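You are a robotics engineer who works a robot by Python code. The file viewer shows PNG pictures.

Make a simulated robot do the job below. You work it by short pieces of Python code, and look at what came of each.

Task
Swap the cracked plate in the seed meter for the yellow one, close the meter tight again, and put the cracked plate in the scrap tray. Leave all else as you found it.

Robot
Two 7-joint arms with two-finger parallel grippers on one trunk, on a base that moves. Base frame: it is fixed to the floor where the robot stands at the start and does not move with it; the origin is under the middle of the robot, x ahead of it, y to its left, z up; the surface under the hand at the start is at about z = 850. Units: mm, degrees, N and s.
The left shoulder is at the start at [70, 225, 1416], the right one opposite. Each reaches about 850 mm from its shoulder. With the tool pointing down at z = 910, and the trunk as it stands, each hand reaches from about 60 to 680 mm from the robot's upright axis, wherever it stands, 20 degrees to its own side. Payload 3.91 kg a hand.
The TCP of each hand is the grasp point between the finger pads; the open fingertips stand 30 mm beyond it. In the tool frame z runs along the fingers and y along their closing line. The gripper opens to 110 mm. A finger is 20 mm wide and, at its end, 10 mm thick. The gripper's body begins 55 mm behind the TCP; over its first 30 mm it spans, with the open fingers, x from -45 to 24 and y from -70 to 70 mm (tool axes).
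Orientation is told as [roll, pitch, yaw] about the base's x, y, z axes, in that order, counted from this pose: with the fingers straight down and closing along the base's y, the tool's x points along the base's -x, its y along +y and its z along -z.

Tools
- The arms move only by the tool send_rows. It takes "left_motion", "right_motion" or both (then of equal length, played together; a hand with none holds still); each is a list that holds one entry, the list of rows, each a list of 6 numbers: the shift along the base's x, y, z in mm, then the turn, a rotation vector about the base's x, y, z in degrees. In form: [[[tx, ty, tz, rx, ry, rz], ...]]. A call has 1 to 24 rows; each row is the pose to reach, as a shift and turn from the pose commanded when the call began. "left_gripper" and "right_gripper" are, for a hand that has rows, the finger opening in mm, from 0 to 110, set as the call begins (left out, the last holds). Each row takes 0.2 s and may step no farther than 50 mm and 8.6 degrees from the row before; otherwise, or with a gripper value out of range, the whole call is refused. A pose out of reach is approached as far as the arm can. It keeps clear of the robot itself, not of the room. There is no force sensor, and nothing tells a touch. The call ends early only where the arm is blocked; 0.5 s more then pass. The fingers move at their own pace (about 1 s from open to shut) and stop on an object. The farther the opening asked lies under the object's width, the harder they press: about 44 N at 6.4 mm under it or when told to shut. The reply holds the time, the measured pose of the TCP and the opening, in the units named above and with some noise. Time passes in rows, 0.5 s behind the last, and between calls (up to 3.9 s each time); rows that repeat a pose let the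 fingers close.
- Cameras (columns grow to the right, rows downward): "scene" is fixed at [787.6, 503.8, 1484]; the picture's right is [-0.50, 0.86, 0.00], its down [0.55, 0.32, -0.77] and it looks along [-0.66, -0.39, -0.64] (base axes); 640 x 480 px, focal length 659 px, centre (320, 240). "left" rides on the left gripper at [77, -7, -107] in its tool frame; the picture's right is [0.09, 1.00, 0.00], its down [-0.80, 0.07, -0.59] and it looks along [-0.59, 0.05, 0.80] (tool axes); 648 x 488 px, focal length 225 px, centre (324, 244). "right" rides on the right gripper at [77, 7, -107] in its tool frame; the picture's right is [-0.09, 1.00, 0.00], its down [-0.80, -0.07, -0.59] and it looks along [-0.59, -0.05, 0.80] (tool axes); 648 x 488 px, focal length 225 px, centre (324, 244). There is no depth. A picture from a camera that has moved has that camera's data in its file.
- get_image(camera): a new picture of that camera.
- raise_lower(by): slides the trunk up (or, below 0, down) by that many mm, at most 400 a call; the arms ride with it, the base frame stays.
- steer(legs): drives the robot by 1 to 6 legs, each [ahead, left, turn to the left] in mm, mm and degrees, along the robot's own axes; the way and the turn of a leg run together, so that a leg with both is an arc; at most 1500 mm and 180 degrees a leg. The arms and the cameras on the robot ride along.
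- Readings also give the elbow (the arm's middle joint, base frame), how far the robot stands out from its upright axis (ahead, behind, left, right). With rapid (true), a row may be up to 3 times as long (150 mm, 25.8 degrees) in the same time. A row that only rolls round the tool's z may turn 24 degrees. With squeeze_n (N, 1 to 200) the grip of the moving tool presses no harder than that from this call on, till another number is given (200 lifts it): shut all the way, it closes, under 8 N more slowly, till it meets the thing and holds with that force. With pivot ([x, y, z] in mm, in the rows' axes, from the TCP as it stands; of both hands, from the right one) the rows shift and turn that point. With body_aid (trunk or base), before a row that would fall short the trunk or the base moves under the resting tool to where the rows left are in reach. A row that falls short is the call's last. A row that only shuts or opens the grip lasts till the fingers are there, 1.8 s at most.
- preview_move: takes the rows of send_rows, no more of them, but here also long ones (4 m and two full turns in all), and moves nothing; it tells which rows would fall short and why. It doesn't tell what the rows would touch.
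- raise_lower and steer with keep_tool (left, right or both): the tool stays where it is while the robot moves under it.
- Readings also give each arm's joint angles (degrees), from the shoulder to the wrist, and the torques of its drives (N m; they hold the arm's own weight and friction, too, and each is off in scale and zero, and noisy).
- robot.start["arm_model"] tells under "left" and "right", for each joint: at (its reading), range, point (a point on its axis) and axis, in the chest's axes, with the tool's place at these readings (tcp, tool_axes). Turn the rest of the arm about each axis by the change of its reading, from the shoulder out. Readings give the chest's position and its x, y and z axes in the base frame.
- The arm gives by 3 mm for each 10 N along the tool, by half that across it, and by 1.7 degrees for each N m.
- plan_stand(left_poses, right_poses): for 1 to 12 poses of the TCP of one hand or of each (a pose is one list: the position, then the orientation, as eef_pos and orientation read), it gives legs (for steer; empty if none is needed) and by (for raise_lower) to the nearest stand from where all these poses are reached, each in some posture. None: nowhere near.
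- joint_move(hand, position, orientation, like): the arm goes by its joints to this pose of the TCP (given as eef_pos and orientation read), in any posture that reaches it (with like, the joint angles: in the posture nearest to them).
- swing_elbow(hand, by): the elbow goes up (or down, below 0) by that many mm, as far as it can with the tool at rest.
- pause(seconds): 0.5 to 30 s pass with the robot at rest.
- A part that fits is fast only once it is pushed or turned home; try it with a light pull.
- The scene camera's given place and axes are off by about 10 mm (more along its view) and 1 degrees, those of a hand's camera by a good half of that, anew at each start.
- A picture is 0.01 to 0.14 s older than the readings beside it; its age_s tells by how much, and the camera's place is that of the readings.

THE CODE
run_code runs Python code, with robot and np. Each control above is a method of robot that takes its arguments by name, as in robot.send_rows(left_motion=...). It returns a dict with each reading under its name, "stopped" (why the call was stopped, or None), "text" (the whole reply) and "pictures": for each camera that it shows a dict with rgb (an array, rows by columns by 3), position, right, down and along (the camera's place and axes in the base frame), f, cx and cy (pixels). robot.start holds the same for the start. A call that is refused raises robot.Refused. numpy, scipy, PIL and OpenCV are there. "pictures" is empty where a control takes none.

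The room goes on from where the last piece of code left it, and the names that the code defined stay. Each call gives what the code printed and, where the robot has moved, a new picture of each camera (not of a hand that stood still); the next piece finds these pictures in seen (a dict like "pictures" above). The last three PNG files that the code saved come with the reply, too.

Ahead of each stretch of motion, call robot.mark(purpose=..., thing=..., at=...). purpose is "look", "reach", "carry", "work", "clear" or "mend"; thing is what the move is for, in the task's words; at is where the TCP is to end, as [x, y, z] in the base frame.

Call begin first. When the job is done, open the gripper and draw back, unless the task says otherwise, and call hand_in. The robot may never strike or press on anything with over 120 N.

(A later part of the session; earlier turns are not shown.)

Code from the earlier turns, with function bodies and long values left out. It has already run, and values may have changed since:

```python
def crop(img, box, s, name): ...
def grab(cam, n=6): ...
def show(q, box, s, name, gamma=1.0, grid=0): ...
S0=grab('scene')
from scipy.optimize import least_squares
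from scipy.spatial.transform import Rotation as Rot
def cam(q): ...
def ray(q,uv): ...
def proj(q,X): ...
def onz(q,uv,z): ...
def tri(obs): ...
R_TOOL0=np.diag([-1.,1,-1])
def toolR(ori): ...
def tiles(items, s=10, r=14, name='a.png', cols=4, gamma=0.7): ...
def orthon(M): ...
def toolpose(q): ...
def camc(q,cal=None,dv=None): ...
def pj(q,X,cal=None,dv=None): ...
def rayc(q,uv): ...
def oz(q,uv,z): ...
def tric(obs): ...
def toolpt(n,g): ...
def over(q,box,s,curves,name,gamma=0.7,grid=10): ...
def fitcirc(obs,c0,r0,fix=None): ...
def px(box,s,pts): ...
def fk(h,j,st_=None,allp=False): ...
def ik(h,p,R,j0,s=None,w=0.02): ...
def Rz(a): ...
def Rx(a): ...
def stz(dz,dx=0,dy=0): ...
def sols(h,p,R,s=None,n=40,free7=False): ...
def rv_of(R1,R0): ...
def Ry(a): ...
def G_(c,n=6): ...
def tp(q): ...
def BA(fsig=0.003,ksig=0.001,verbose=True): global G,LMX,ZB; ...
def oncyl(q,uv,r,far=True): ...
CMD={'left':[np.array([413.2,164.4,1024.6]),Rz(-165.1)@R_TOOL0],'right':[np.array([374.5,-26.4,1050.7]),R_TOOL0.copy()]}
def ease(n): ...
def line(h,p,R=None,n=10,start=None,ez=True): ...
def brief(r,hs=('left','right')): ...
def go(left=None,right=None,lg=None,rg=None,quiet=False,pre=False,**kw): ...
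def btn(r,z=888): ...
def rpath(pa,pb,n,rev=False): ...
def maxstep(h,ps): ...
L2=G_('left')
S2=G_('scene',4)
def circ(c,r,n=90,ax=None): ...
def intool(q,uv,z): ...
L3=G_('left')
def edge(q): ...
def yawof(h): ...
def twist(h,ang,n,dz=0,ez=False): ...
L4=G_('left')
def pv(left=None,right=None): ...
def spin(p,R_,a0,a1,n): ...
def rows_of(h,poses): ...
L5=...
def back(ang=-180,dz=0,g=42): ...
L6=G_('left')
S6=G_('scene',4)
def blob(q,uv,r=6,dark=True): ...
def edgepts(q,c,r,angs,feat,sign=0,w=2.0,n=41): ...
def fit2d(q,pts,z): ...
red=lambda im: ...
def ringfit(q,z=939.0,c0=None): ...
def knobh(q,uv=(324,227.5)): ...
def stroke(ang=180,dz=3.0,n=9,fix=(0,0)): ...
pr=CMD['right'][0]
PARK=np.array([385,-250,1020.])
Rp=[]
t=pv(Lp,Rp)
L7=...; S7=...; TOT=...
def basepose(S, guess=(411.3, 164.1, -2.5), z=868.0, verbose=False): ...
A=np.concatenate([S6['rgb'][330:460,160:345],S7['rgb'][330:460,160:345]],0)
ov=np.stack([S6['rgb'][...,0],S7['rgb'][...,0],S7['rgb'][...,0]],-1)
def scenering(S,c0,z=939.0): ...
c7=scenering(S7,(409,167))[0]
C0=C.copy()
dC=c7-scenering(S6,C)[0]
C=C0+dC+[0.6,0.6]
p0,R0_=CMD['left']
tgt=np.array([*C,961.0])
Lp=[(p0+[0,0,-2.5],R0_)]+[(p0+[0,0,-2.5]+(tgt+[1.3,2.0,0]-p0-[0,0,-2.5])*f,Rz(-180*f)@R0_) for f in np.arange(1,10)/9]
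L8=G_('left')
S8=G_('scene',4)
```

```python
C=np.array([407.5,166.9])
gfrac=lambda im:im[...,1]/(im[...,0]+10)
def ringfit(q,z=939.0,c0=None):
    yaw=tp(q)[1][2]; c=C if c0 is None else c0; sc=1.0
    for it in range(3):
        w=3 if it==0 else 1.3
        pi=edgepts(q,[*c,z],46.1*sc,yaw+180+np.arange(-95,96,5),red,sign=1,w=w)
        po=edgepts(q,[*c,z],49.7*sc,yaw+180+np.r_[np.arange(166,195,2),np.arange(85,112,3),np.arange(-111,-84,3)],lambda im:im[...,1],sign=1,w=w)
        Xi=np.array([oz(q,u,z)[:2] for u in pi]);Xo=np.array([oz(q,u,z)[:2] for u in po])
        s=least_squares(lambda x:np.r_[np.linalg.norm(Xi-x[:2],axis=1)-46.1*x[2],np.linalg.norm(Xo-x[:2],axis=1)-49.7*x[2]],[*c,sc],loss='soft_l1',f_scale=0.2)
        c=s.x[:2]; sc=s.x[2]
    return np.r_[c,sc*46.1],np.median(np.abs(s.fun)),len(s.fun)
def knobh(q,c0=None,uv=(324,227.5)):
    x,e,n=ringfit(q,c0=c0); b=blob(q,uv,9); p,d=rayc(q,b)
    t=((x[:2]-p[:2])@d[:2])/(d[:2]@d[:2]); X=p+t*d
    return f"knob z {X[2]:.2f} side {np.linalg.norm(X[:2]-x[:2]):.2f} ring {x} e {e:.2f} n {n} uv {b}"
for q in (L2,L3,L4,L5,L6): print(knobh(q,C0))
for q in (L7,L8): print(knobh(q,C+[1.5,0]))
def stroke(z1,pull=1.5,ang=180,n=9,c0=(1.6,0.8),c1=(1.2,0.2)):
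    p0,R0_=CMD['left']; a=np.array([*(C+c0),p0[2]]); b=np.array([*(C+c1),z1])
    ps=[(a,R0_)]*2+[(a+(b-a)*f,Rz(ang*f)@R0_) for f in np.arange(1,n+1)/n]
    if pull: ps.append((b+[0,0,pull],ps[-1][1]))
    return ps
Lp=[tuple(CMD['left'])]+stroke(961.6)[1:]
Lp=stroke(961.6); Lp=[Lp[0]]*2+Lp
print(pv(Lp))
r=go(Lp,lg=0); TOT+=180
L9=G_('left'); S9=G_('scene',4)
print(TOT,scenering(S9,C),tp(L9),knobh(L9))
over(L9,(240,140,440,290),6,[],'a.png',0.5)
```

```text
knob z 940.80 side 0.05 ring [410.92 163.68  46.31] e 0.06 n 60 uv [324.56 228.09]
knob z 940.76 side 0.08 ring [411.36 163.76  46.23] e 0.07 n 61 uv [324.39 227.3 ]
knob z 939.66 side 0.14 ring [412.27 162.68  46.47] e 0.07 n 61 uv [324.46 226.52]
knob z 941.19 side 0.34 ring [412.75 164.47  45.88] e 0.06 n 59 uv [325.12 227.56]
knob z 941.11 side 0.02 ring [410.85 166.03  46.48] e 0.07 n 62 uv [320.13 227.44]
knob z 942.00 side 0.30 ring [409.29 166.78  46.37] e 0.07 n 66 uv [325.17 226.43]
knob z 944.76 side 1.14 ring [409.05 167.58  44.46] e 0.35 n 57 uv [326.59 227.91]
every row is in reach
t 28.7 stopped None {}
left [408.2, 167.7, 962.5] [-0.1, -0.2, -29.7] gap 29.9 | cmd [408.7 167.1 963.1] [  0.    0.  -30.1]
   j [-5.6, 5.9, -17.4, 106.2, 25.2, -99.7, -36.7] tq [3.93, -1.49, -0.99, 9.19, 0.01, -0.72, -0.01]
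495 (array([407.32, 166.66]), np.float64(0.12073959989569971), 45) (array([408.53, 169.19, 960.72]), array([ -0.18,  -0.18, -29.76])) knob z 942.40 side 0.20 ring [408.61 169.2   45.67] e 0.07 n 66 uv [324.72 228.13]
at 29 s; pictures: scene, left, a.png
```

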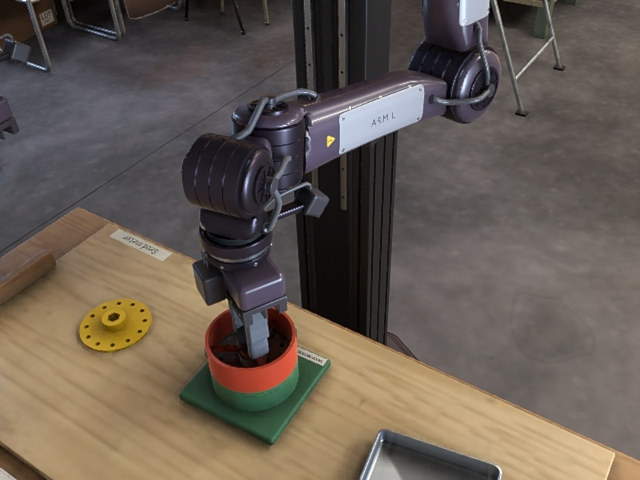

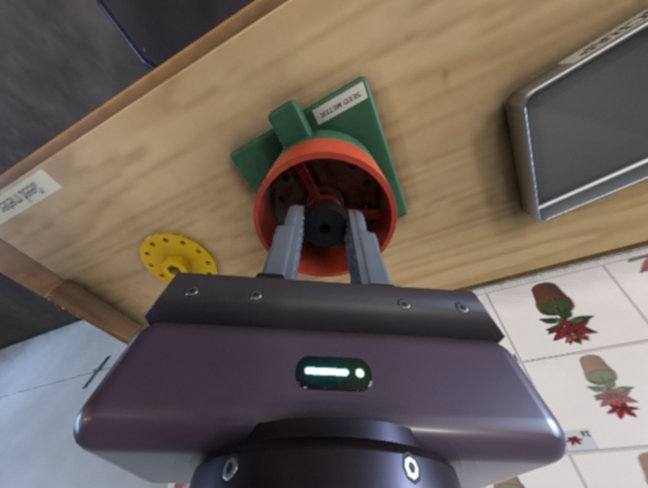

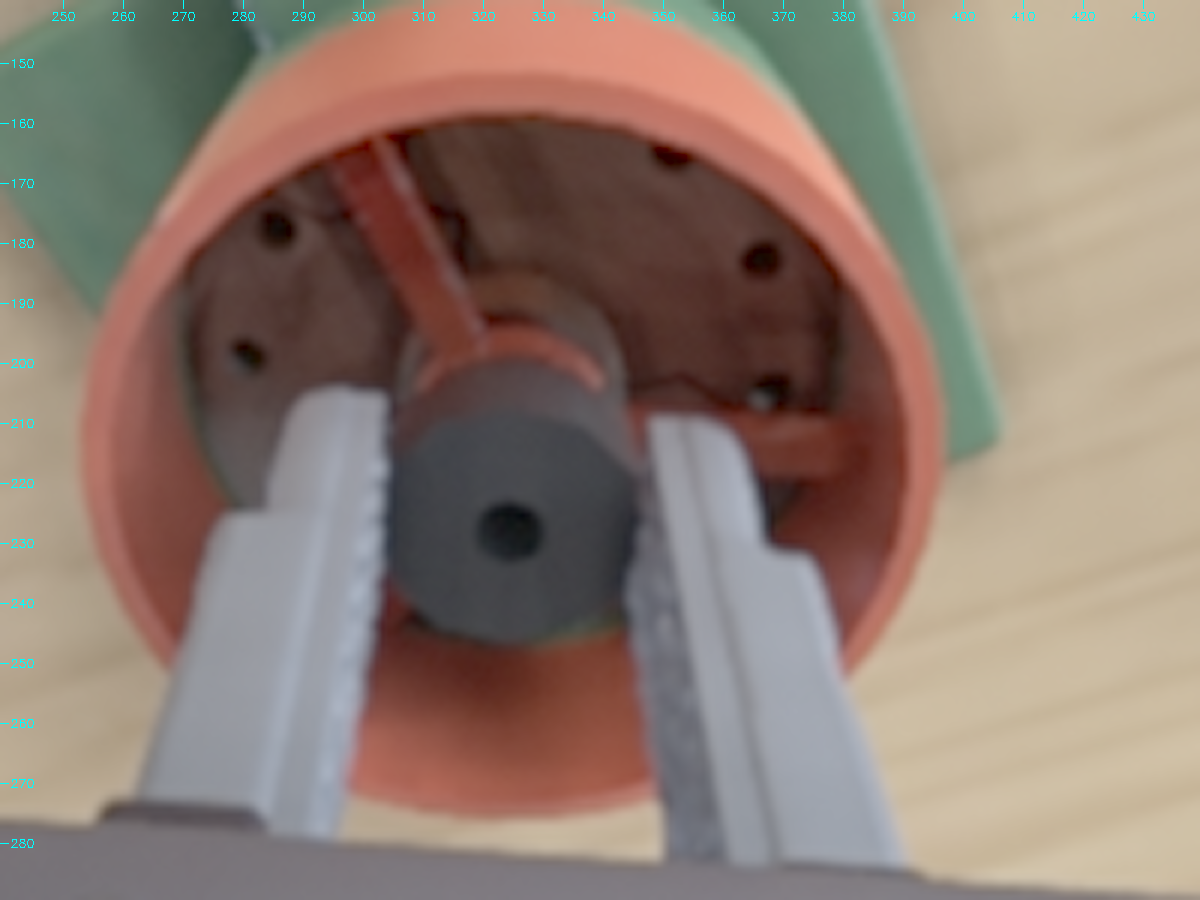

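```python
def backto(z,ang=-180,g=44,c0=(1.4,0.0)):
    p0,R0_=CMD['left']; tgt=np.array([*(C+c0),z]); a=np.array([p0[0],p0[1],z])
    return go([(a,R0_)]+[(a+(tgt-a)*f,Rz(ang*f)@R0_) for f in np.arange(1,10)/9],lg=g)
r=backto(960.8)
La=G_('left'); print(knobh(La,C+[0.3,0.3]),intool(La,blob(La,(324,227),9),18))
Lp=stroke(961.4,pull=2.7,c0=(1.4,0.0)); Lp=[tuple(CMD['left'])]+Lp[2:]
r=go(Lp,lg=0); TOT+=180
Lb=G_('left'); Sb=G_('scene',4)
print(TOT,scenering(Sb,C),tp(Lb),knobh(Lb,C+[1,1]))
over(Lb,(240,140,440,290),6,[],'a.png',0.5)
over(La,(240,140,440,290),6,[],'b.png',0.5)
```

```text
t 31.1 stopped None {}
left [407.7, 166.6, 961.7] [-0.1, -0.1, 149.7] gap 44.1 | cmd [408.9 166.9 960.8] [  0.    0.  149.9]
   j [-4.5, -9.2, 6.2, 103.2, -49.7, -101.5, -168.1] tq [5.78, -1.84, -1.74, 9.76, 0.06, 0.11, 0.02]
knob z 942.26 side 0.02 ring [407.56 168.3   46.22] e 0.10 n 64 uv [321.63 230.49] [-1.89 -1.66 18.  ]
t 34.1 stopped None {}
left [407.2, 168.2, 962.3] [-0.1, 0.4, -29.9] gap 29.8 | cmd [408.7 167.1 964.1] [  0.    0.  -30.1]
   j [-5.4, 6.3, -18.0, 105.9, 25.3, -99.9, -36.4] tq [6.64, -2.02, 0.73, 12.44, -0.11, -0.39, -0.14]
675 (array([407.05, 166.26]), np.float64(0.10103994792937243), 45) (array([407.25, 168.5 , 960.85]), array([ -0.07,   0.33, -29.88])) knob z 942.95 side 0.18 ring [408.02 168.19  45.97] e 0.07 n 67 uv [324.61 229.59]
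at 34 s; pictures: scene, a.png, b.png
```

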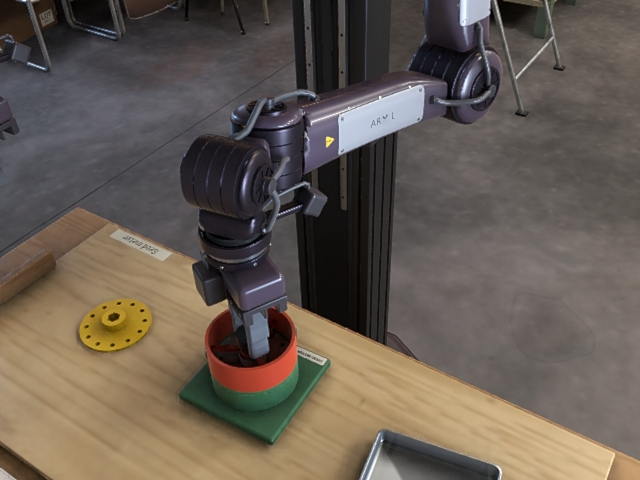

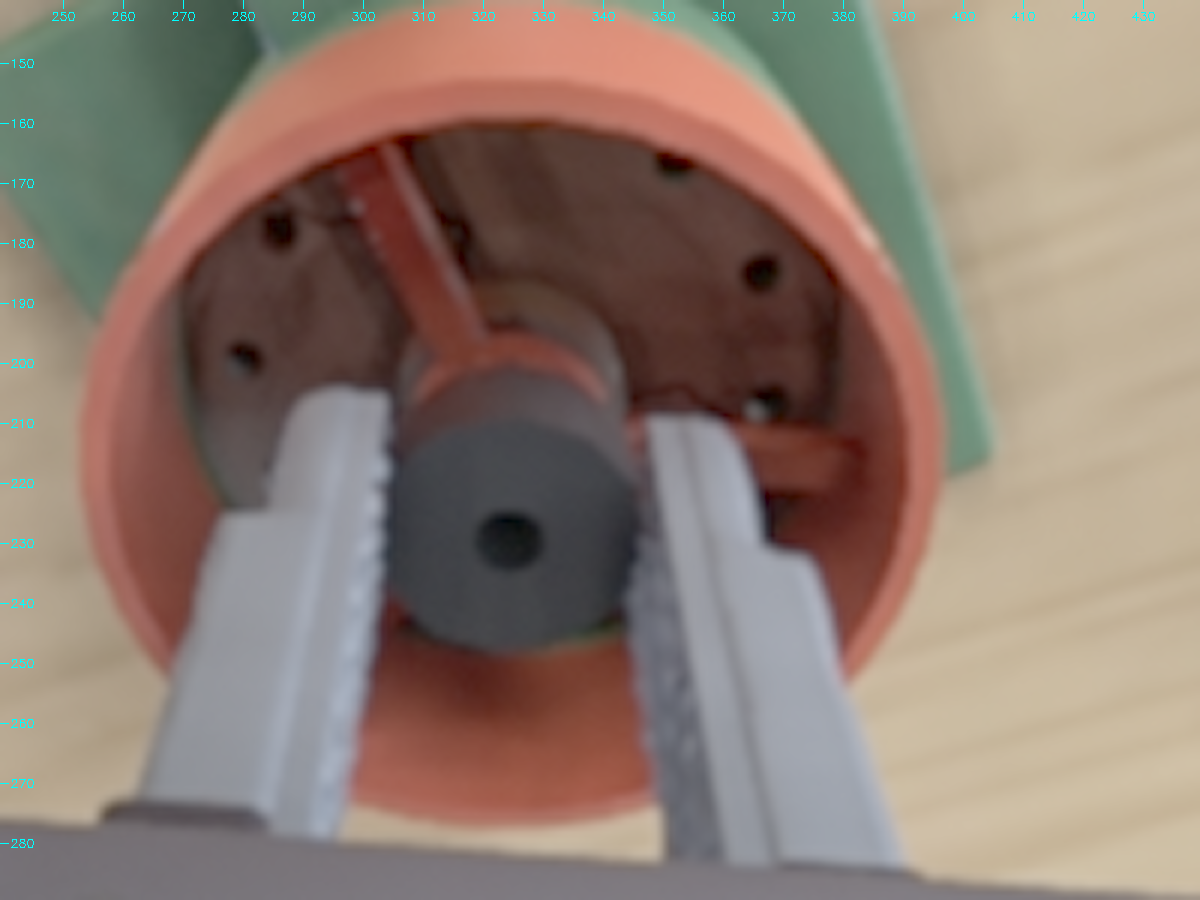

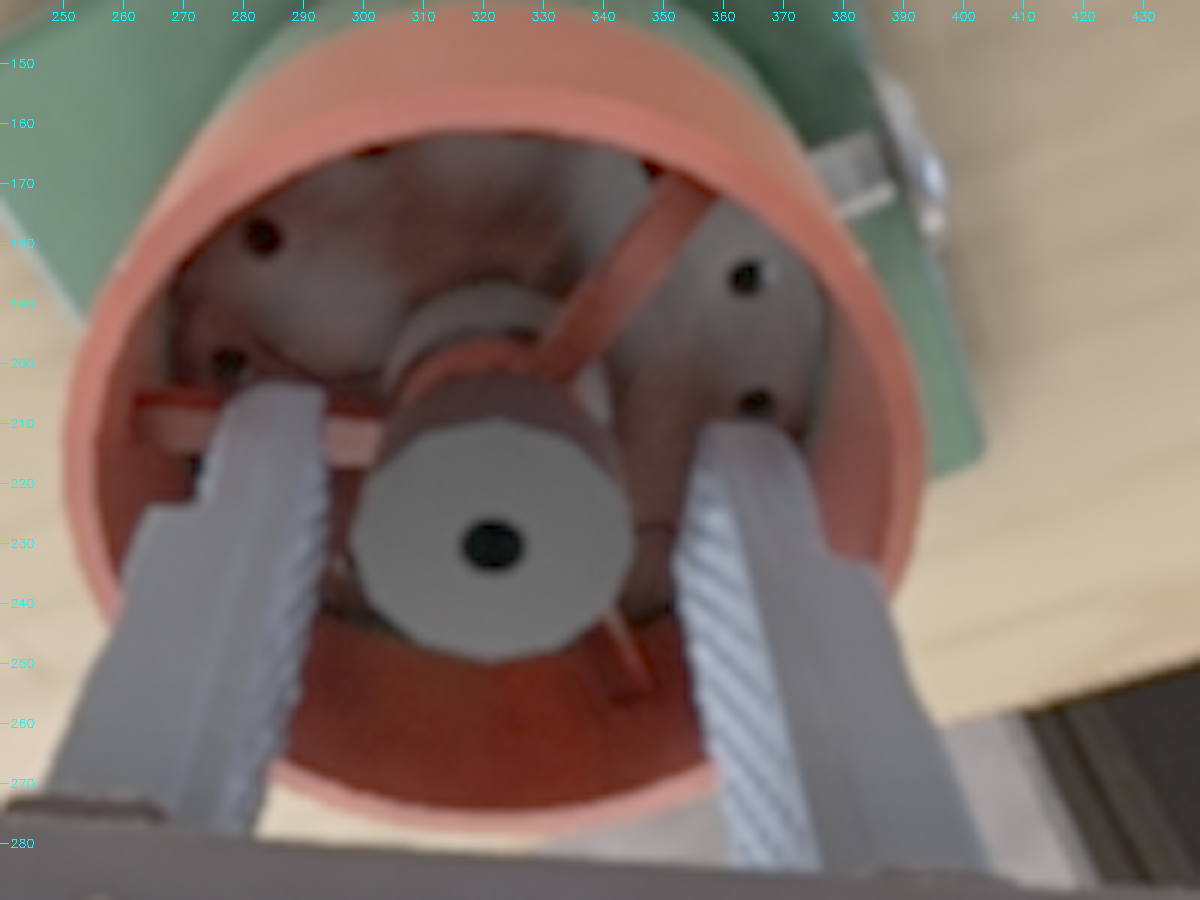

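```python
C=np.array([407.3,166.6])
r=backto(961.6,ang=-165,c0=(1.4,0.8))
La=G_('left'); print(knobh(La,C+[0.3,0.3]),intool(La,blob(La,(324,227),9),18))
Lp=stroke(962.2,pull=2.0,ang=165,c0=(1.4,0.8)); Lp=[tuple(CMD['left'])]+Lp[2:]
r=go(Lp,lg=0); TOT+=165
Lb=G_('left'); Sb=G_('scene',4)
print(TOT,scenering(Sb,C),tp(Lb),knobh(Lb,C+[1,1]))
over(Lb,(240,140,440,290),5,[],'a.png',0.5)
```

```text
t 36.5 stopped None {}
left [405.9, 167.0, 963.3] [0.0, -0.2, 164.7] gap 44.0 | cmd [408.7 167.4 961.6] [  0.    0.  164.9]
   j [-5.6, -8.0, 4.2, 104.5, -43.2, -101.2, -157.7] tq [5.33, -1.61, -1.64, 10.56, 0.04, 0.16, 0.02]
knob z 945.97 side 0.31 ring [408.88 166.21  44.82] e 0.49 n 64 uv [323.22 228.25] [ 0.02 -0.73 18.  ]
t 39.5 stopped None {}
left [409.1, 167.0, 962.3] [0.0, 0.0, -29.6] gap 30.4 | cmd [408.5 166.8 964.2] [  0.    0.  -30.1]
   j [-5.5, 6.2, -17.9, 106.2, 24.7, -99.6, -35.5] tq [4.53, -1.42, -0.27, 11.61, 0.05, -0.78, -0.01]
840 (array([407.01, 166.25]), np.float64(0.12221472870884753), 45) (array([407.59, 167.03, 962.84]), array([  0.14,  -0.01, -29.55])) knob z 943.49 side 0.33 ring [408.07 167.05  46.17] e 0.07 n 66 uv [324.99 227.84]
at 40 s; pictures: scene, a.png
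```

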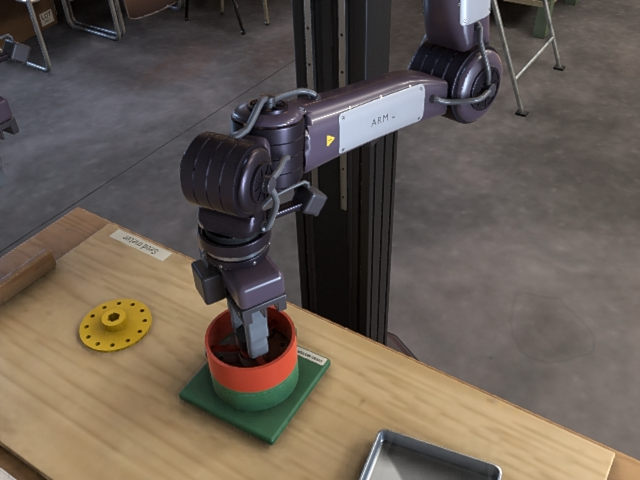

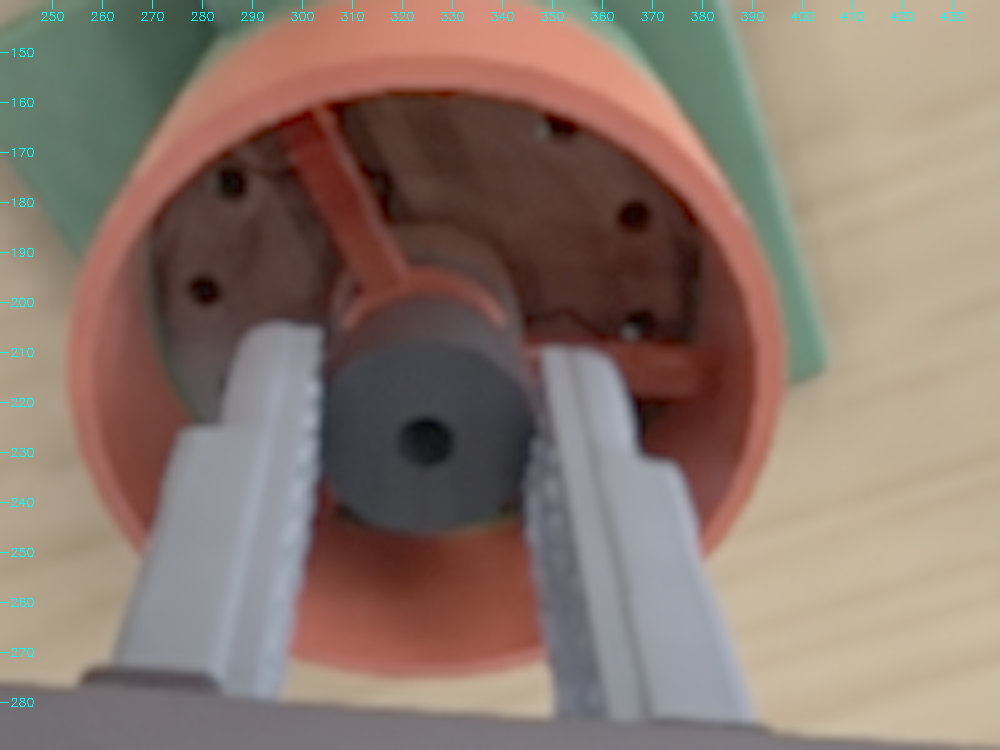

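```python
import re
def kz(q,c0): return float(re.search(r'knob z ([\d.]+)',knobh(q,c0)).group(1))
C=np.array([407.2,166.5]); zb=962.2
def cycle():
    global zb,TOT,Lb,Sb,La
    r=backto(zb,ang=-180,c0=(1.6,0.9))
    La=G_('left',3); print('  open',intool(La,blob(La,(324,227),9),18))
    zb+=0.6
    Lp=stroke(zb,pull=2.0,ang=180,c0=(1.6,0.9)); Lp=[tuple(CMD['left'])]+Lp[2:]
    r=go(Lp,lg=0); TOT+=180
    Lb=G_('left'); Sb=G_('scene',3)
    print(TOT,scenering(Sb,C),tp(Lb),knobh(Lb,C+[1,1]))
    return kz(Lb,C+[1,1]),r['left_joint torques'][3]
for i in range(2):
    z,t4=cycle(); exp=940.8+TOT/360*1.16
    print('expected',exp,z,t4)
    if z>exp+0.6 or t4<10.6: break
over(Lb,(240,140,440,290),5,[],'a.png',0.5)
```

```text
t 42.0 stopped None {}
left [406.8, 167.4, 961.8] [-0.1, 0.0, 149.6] gap 44.3 | cmd [408.8 167.4 962.2] [  0.    0.  149.9]
   j [-4.7, -9.3, 6.3, 103.5, -49.9, -101.5, -168.3] tq [5.29, -2.5, -1.67, 10.29, 0.03, 0.01, -0.05]
  open [-1.69 -0.05 18.  ]
t 44.8 stopped None {}
left [407.4, 167.8, 962.8] [-0.1, -0.1, -29.7] gap 30.2 | cmd [408.4 166.7 964.8] [  0.    0.  -30.1]
   j [-5.8, 6.0, -17.6, 106.3, 24.9, -99.5, -36.1] tq [5.28, -1.53, -0.35, 13.3, 0.08, -0.8, 0.05]
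1020 (array([406.97, 166.22]), np.float64(0.1221550160407574), 45) (array([406.56, 168.  , 963.  ]), array([ -0.04,  -0.16, -29.72])) knob z 944.26 side 0.12 ring [408.12 167.41  46.55] e 0.07 n 66 uv [324.64 229.77]
expected 944.0866666666666 944.26 13.3
t 47.3 stopped None {}
left [406.4, 167.8, 963.8] [0.0, -0.1, 149.7] gap 44.3 | cmd [408.8 167.4 962.8] [  0.    0.  149.9]
   j [-4.6, -9.6, 6.5, 103.6, -49.5, -101.9, -168.7] tq [5.22, -2.52, -1.34, 10.21, 0.12, 0.0, 0.02]
  open [-1.18 -0.24 18.  ]
t 50.1 stopped None {}
left [406.6, 168.1, 964.0] [-0.1, -0.2, -29.6] gap 30.4 | cmd [408.4 166.7 965.4] [  0.    0.  -30.1]
   j [-5.9, 6.0, -17.5, 106.6, 24.3, -99.5, -35.5] tq [5.66, -2.02, -0.76, 12.36, 0.01, -1.01, -0.03]
1200 (array([406.89, 166.21]), np.float64(0.08888231984783346), 45) (array([407.74, 167.7 , 963.64]), array([  0.02,  -0.1 , -29.51])) knob z 945.20 side 0.12 ring [409.05 167.27  46.42] e 0.07 n 66 uv [324.67 229.66]
expected 944.6666666666666 945.2 12.36
at 50 s; pictures: scene, a.png
```

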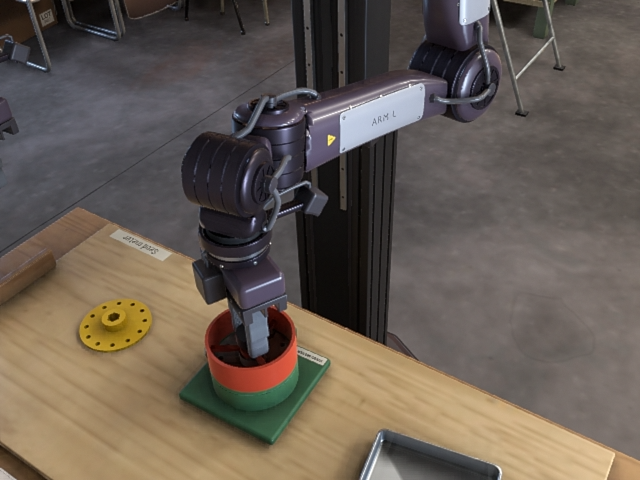

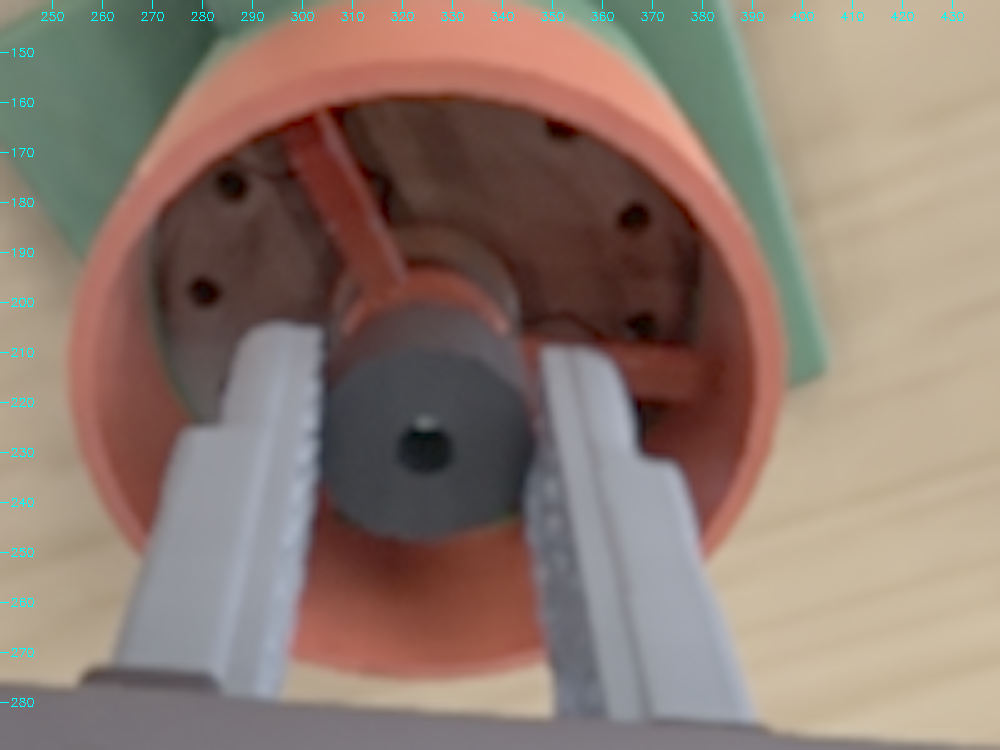

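```python
C=np.array([407.1,166.4])
for i in range(3):
    z,t4=cycle(); exp=940.8+TOT/360*1.25
    print('expected',exp,z,t4)
    if z>exp+0.7 or t4<11.0: break
over(Lb,(240,140,440,290),5,[],'a.png',0.5)
```

```text
t 52.6 stopped None {}
left [405.9, 166.5, 964.4] [-0.3, 0.0, 149.4] gap 44.4 | cmd [408.7 167.3 963.4] [  0.    0.  149.9]
   j [-4.7, -9.9, 6.7, 104.0, -50.6, -102.2, -168.1] tq [5.79, -1.8, -1.76, 9.65, 0.06, 0.0, -0.06]
  open [ 0.32 -1.19 18.  ]
t 55.4 stopped None {}
left [405.9, 166.7, 964.3] [-0.1, -0.1, -30.0] gap 28.6 | cmd [408.3 166.6 966. ] [  0.    0.  -30.1]
   j [-5.7, 5.7, -17.1, 106.4, 23.5, -99.8, -35.4] tq [5.02, -1.21, -0.17, 12.04, 0.1, -0.55, 0.02]
1380 (array([406.84, 166.13]), np.float64(0.12243809657690008), 45) (array([406.29, 166.68, 963.96]), array([ -0.12,  -0.06, -29.95])) knob z 945.51 side 0.10 ring [407.06 166.41  46.19] e 0.07 n 66 uv [324.59 228.99]
expected 945.5916666666666 945.51 12.04
t 57.9 stopped None {}
left [407.4, 167.2, 965.4] [-0.2, -0.2, 150.0] gap 43.8 | cmd [408.7 167.3 964. ] [  0.    0.  149.9]
   j [-4.6, -9.6, 6.3, 104.0, -49.0, -102.2, -168.9] tq [5.13, -1.74, -1.98, 10.36, -0.08, 0.11, -0.11]
  open [-0.31  0.3  18.  ]
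t 60.9 stopped None {}
left [405.8, 166.7, 966.9] [0.3, -0.3, -29.3] gap 28.7 | cmd [408.3 166.6 966.6] [  0.    0.  -30.1]
   j [-5.8, 6.5, -18.0, 107.2, 24.8, -99.8, -35.1] tq [3.3, -0.75, -0.02, 10.11, 0.07, -1.07, -0.01]
1560 (array([406.8 , 166.11]), np.float64(0.13471653192639366), 45) (array([406.92, 166.4 , 966.07]), array([  0.29,  -0.39, -29.4 ])) knob z 946.19 side 0.00 ring [407.9  166.48  46.06] e 0.06 n 66 uv [324.84 227.78]
expected 946.2166666666666 946.19 10.11
at 61 s; pictures: scene, left, a.png
```

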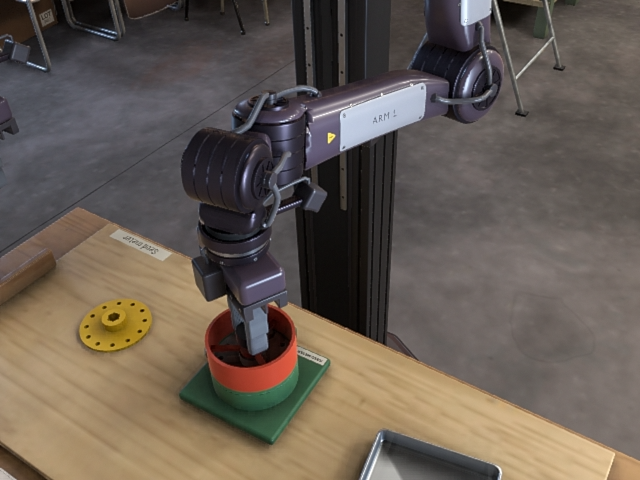

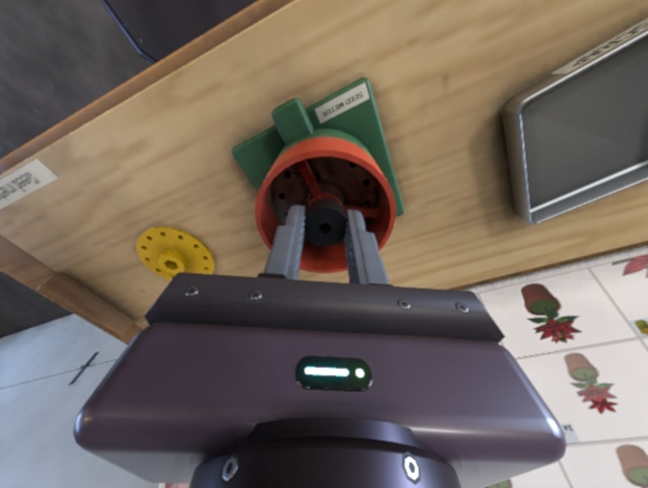

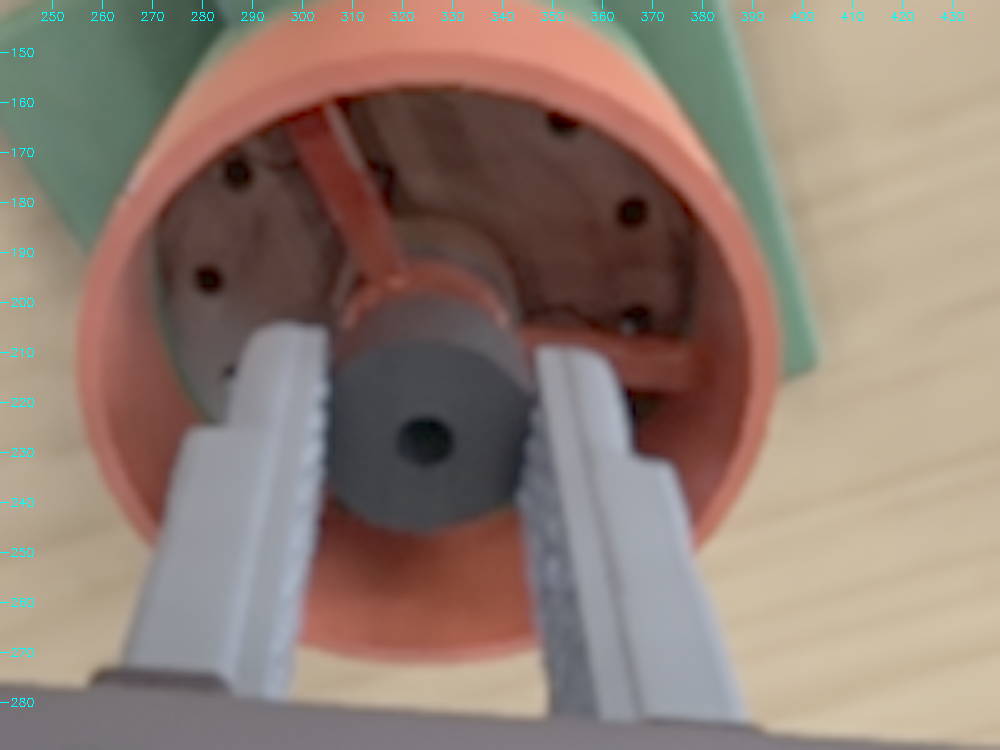

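```python
r=go(line('left',CMD['left'][0]+[0,0,2.0],n=2))
Lb=G_('left'); Sb=G_('scene',3)
print(TOT,scenering(Sb,C),tp(Lb),knobh(Lb,C+[1,0]))
```

```text
t 61.4 stopped None {}
left [406.7, 166.1, 969.4] [0.3, -0.3, -29.3] gap 28.7 | cmd [408.3 166.6 968.6] [  0.    0.  -30.1]
   j [-5.3, 7.3, -19.2, 107.3, 28.1, -100.4, -37.1] tq [4.37, -0.94, 0.43, 9.77, 0.15, -1.09, -0.09]
1560 (array([406.79, 166.1 ]), np.float64(0.13239570325318084), 45) (array([407.52, 166.47, 968.99]), array([  0.37,  -0.4 , -29.22])) knob z 947.56 side 0.19 ring [409.5  166.4   46.41] e 0.07 n 67 uv [324.91 227.77]
at 61 s; pictures: scene
```

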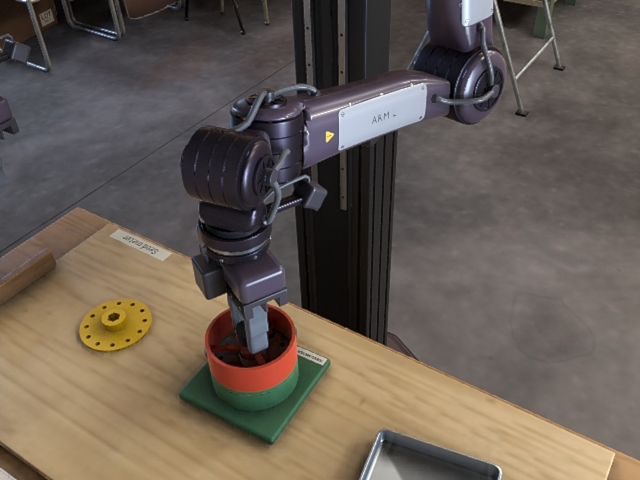

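```python
KSPOT=np.array([455.,284.])
robot.mark(purpose="carry",thing="knob of the seed meter",at=[*KSPOT,892])
r=robot.raise_lower(by=28.5); print(r['text'])
for h in CMD: CMD[h][0]=CMD[h][0]+[0,0,28.5]
Lc=G_('left'); Sc=G_('scene',6)
print(tp(Lc))
over(Sc,(190,260,310,400),8,[],'b.png',0.5)
over(Lc,(240,130,440,280),6,[],'a.png',0.5)
```

```text
time: 62.5
left_eef_pos: [405.9, 166.3, 997.6]
left_orientation: [0.2, -0.1, -29.8]
left_finger_gap: 28.7
left_joint angles: [-5.0, 7.6, -19.5, 107.2, 28.9, -101.0, -38.0]
left_joint torques: [4.91, -0.59, 0.85, 10.46, 0.02, -0.02, 0.0]
left_elbow: [63.6, 258.1, 1144.0]
right_eef_pos: [385.7, -251.7, 1047.6]
right_orientation: [0.2, 0.1, 0.0]
right_finger_gap: 0.2
right_joint angles: [51.9, 59.9, -70.2, 111.9, -83.4, -22.1, 137.4]
right_joint torques: [12.89, 5.16, 6.96, 3.16, -0.2, 0.02, 0.01]
right_elbow: [202.3, -473.5, 1344.8]
trunk travel left (down, up): [-939.0, 1.0]
robot x, y, heading: [-2.5, -1.1, 0.1]
stands out: [468.0, 265.0, 319.0, 551.0]
chest position: [5.4, -1.8, 1442.6]
chest axes: [[1.0, 0.0001, -0.0035], [-0.0001, 1.0, 0.001], [0.0035, -0.001, 1.0]]
(array([406.43, 166.32, 997.49]), array([  0.15,  -0.2 , -29.84]))
at 62 s; pictures: scene, right, left, b.png, a.png
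```

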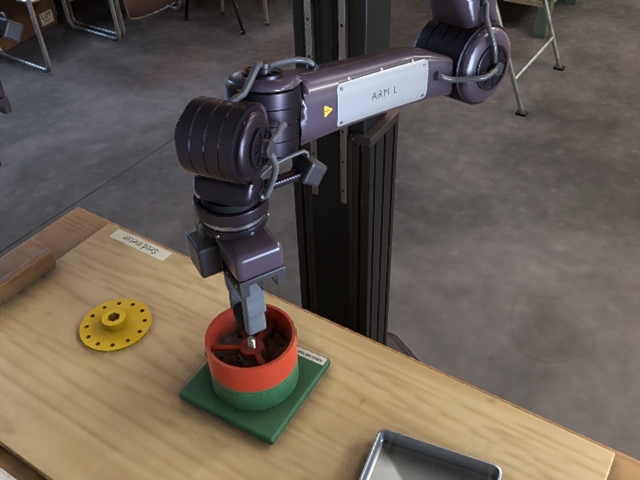

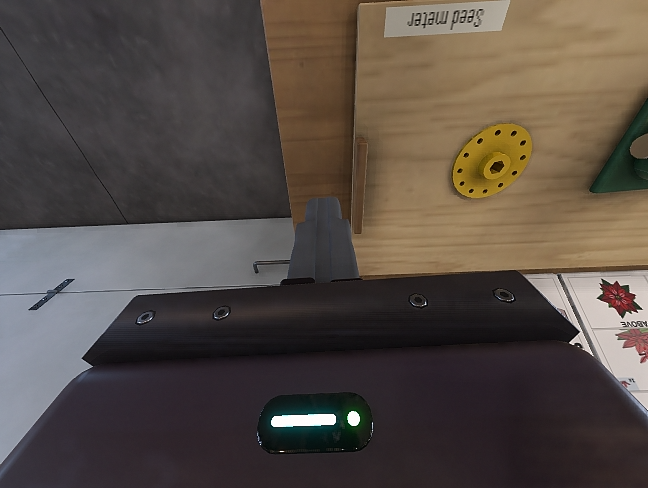

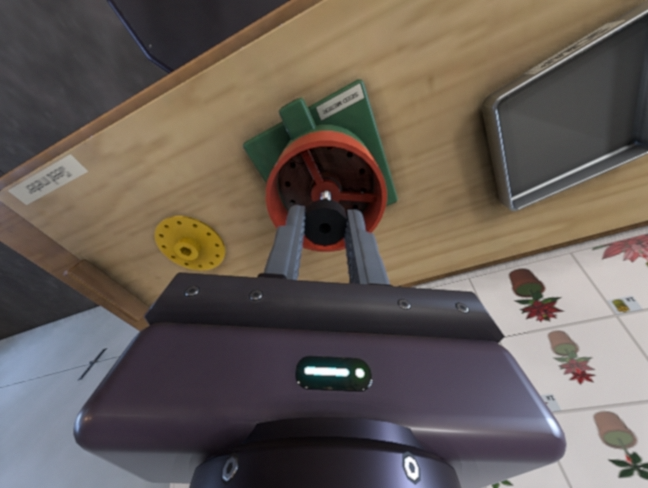

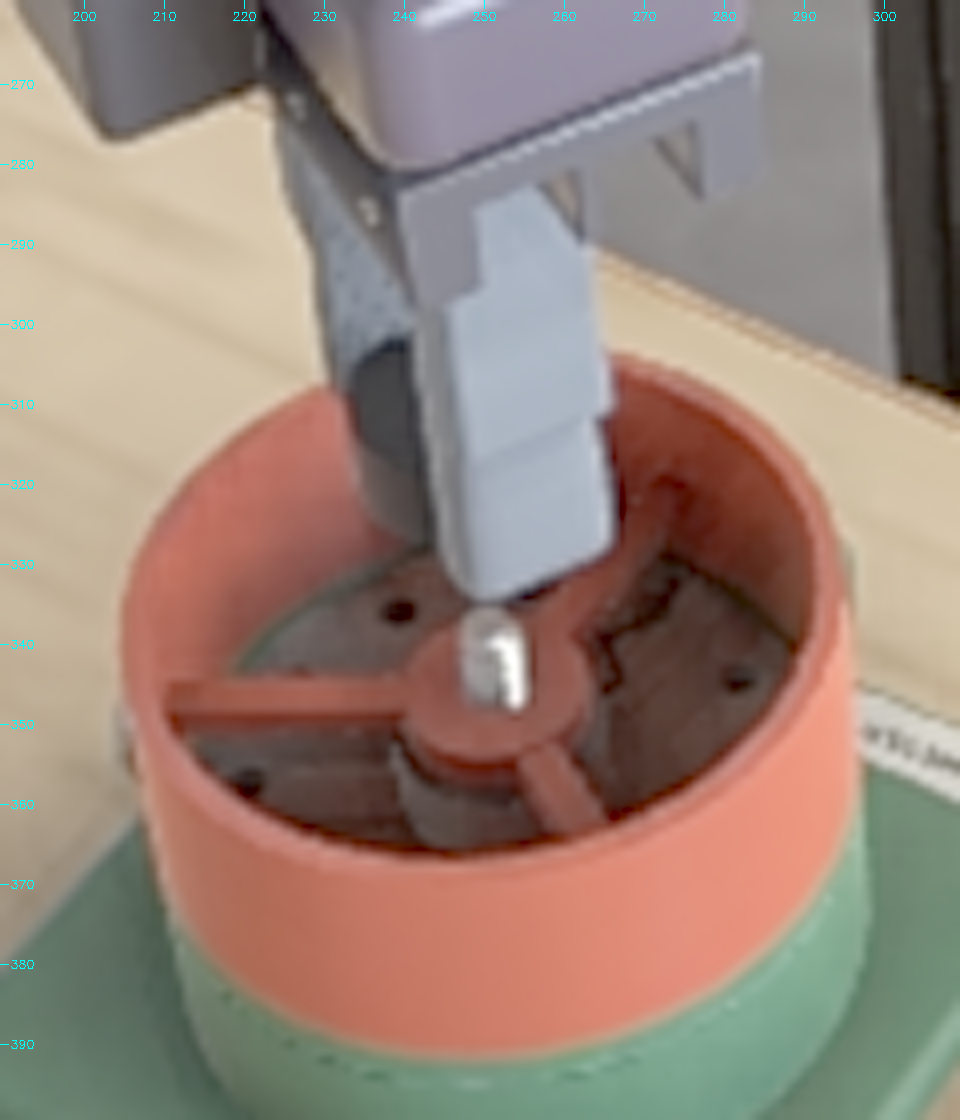

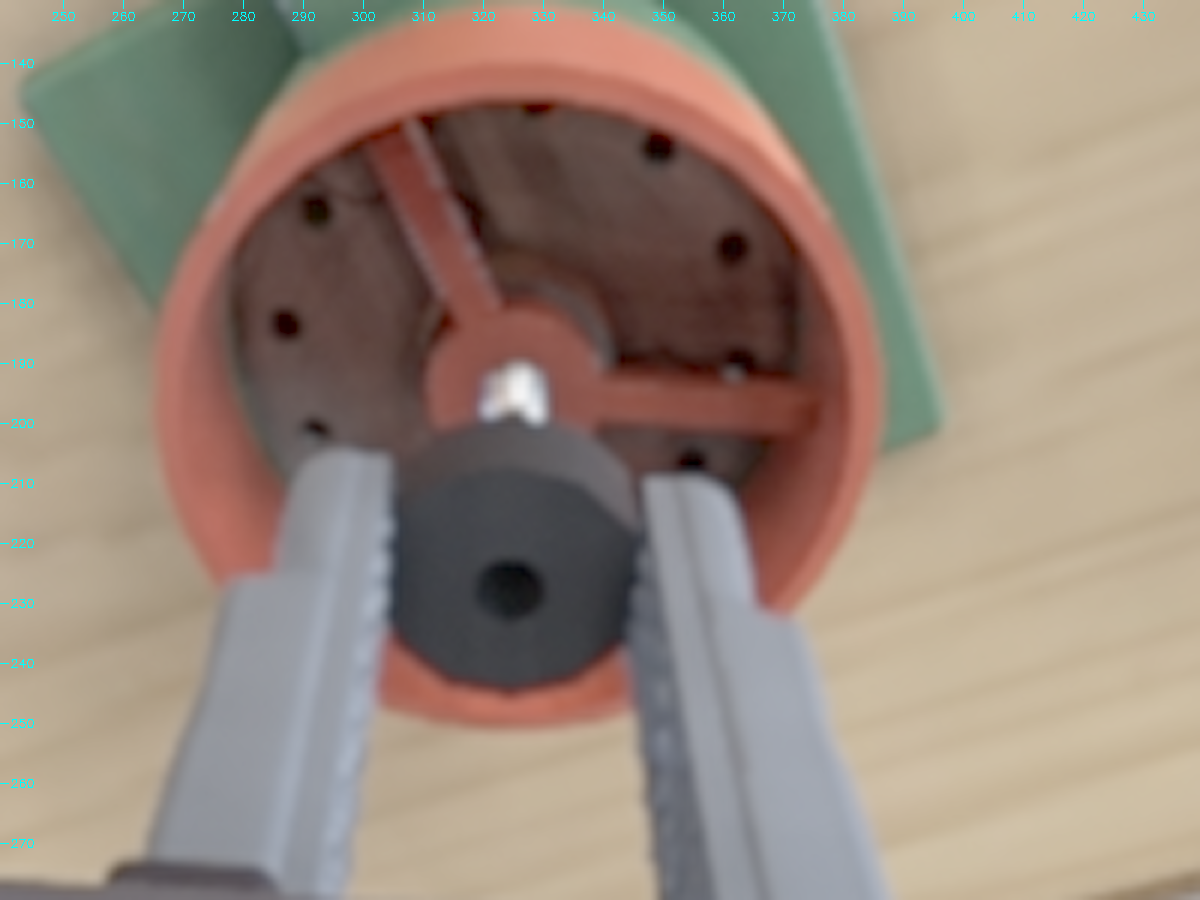

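```python
C=np.array([407.0,166.3])
sb=(190,260);lb=(240,130)
print('spider hub',fitcirc([(Sc,px(sb,8,[(403,695),(430,745),(490,762),(585,690),(440,635)])),(Lc,px(lb,6,[(425,385),(440,340),(530,303),(580,335),(597,365)]))],[407,166,926],14))
print('stud base',oncyl(Sc,px(sb,8,[(497,712)])[0],4,far=False),'tip',oncyl(Sc,px(sb,8,[(490,607)])[0],3,far=True))
p,Rt=toolpose(Lc); kc=p+Rt@np.array([0.3,0.5,20.5])
print(kc, intool(Lc,(324.9,227.8),20.5))
cv=[circ(kc,15.8),circ(kc-[0,0,15.5],15.8),circ([*C,926],13),circ([*C,937],4),circ([*C,939],49.7)]
over(Sc,(210,285,290,365),12,cv,'b.png',0.5)
over(Lc,(285,170,365,255),12,cv,'a.png',0.5)
```

```text
spider hub (array([407.33, 166.52, 920.97,  12.96]), array([-0.2, -0. ,  0.2, -0.2,  0.2,  0. , -0.1,  0.2, -0.2,  0.1]))
stud base [410.13 168.8  920.17] tip [404.25 165.1  934.14]
[406.51 166.91 976.99] [-1.07  0.53 20.5 ]
at 62 s; pictures: b.png, a.png
```

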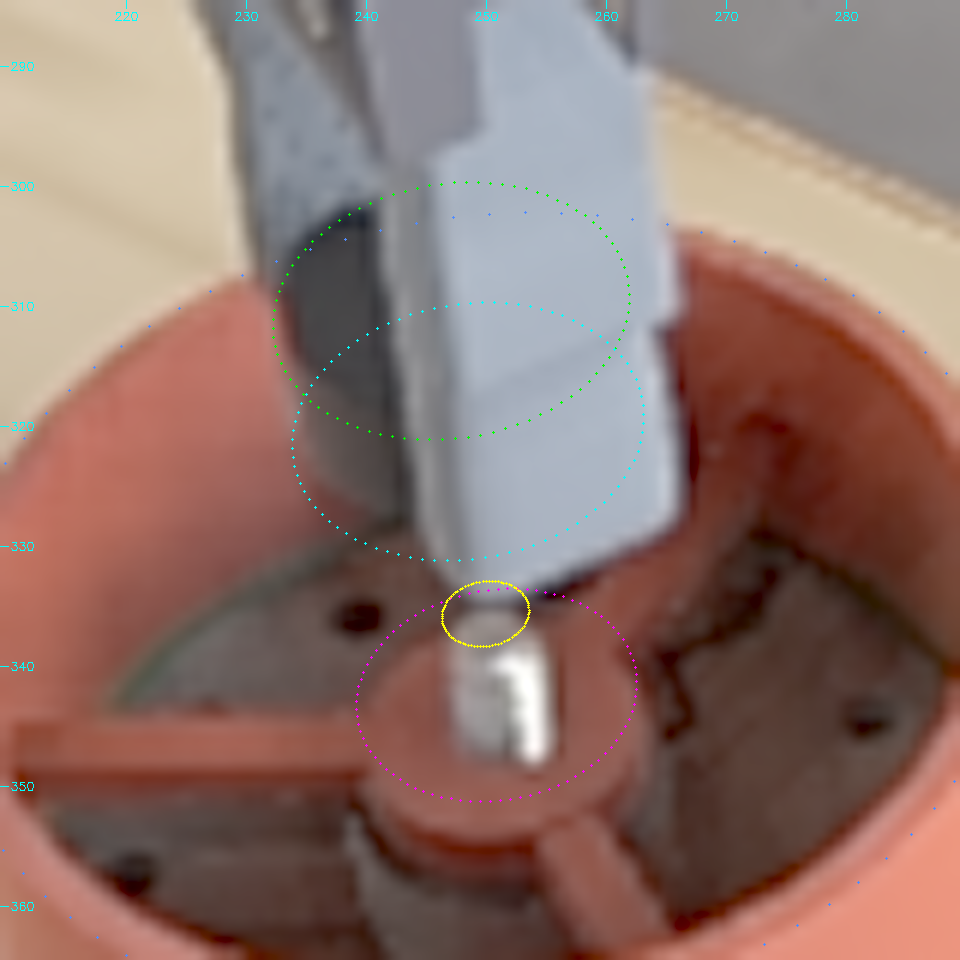

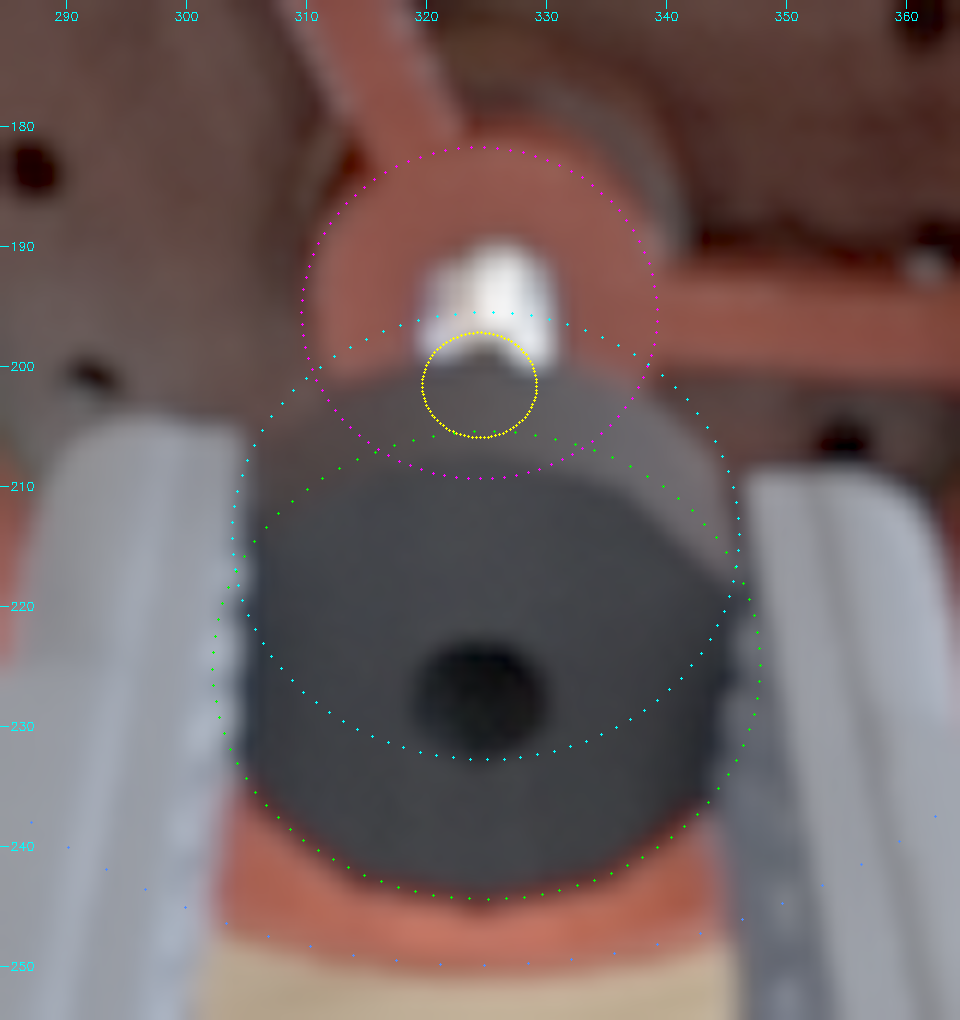

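```python
def bez(h,ctrl,R=None,n=12,start=None,rf=None):
    p0,R0_=start or CMD[h]; R=R0_ if R is None else R; P_=[p0]+[np.array(c,float) for c in ctrl]
    from math import comb
    m=len(P_)-1; ts=np.linspace(0,1,400); B=sum(comb(m,k)*((1-ts)**(m-k)*ts**k)[:,None]*P_[k] for k in range(m+1))
    s=np.r_[0,np.cumsum(np.linalg.norm(np.diff(B,axis=0),axis=1))]; s/=s[-1]
    rv=Rot.from_matrix(orthon(R@R0_.T)).as_rotvec(); t=np.arange(1,n+1)/n; fs=0.25*t+0.75*t*t*(3-2*t)
    return [(np.array([np.interp(f,s,B[:,k]) for k in range(3)]),Rot.from_rotvec(rv*(rf(f) if rf else f)).as_matrix()@R0_) for f in fs]
KS=KSPOT+[1.5,0]
Lp=bez('left',[[*KS,1005],[*KS,990],[*KS,903]],n=10)
Lp+=line('left',[*KS,896.5],n=2,start=Lp[-1],ez=False)
print([np.round(p).tolist() for p,_ in Lp],maxstep('left',Lp)); t=pv(Lp); print(t)
if 'every' in t:
    r=go(Lp)
    Ld=G_('left'); Sd=G_('scene',6); print(tp(Ld),blob(Ld,(325,228),9))
    u=pj(Sd,[*KSPOT,870]); print(u)
    cv=[circ([*KSPOT,877.2],15.5),circ([*KSPOT,856.7],8)]
    over(Sd,(int(u[0])-45,int(u[1])-55,int(u[0])+45,min(480,int(u[1])+30)),10,cv,'b.png',0.6)
```

```text
[[412.0, 175.0, 998.0], [418.0, 190.0, 998.0], [426.0, 210.0, 999.0], [436.0, 234.0, 998.0], [446.0, 259.0, 992.0], [454.0, 277.0, 975.0], [456.0, 283.0, 950.0], [456.0, 284.0, 929.0], [456.0, 284.0, 912.0], [456.0, 284.0, 903.0], [456.0, 284.0, 900.0], [456.0, 284.0, 896.0]] (np.float64(27.1381802620835), np.float64(1.2133983103736318e-14))
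every row is in reach
t 65.1 stopped None {}
left [455.1, 284.2, 899.0] [0.2, -0.1, -29.9] gap 28.7 | cmd [456.5 284.  896.5] [  0.    0.  -30.1]
   j [2.5, -1.9, 7.3, 82.2, 19.8, -83.7, -56.8] tq [6.96, 0.63, -0.68, 10.77, 0.12, 0.11, 0.0]
(array([453.98, 285.05, 897.24]), array([  0.17,  -0.24, -29.89])) [325.05 227.55]
[321.73 449.76]
at 65 s; pictures: scene, left, b.png
```

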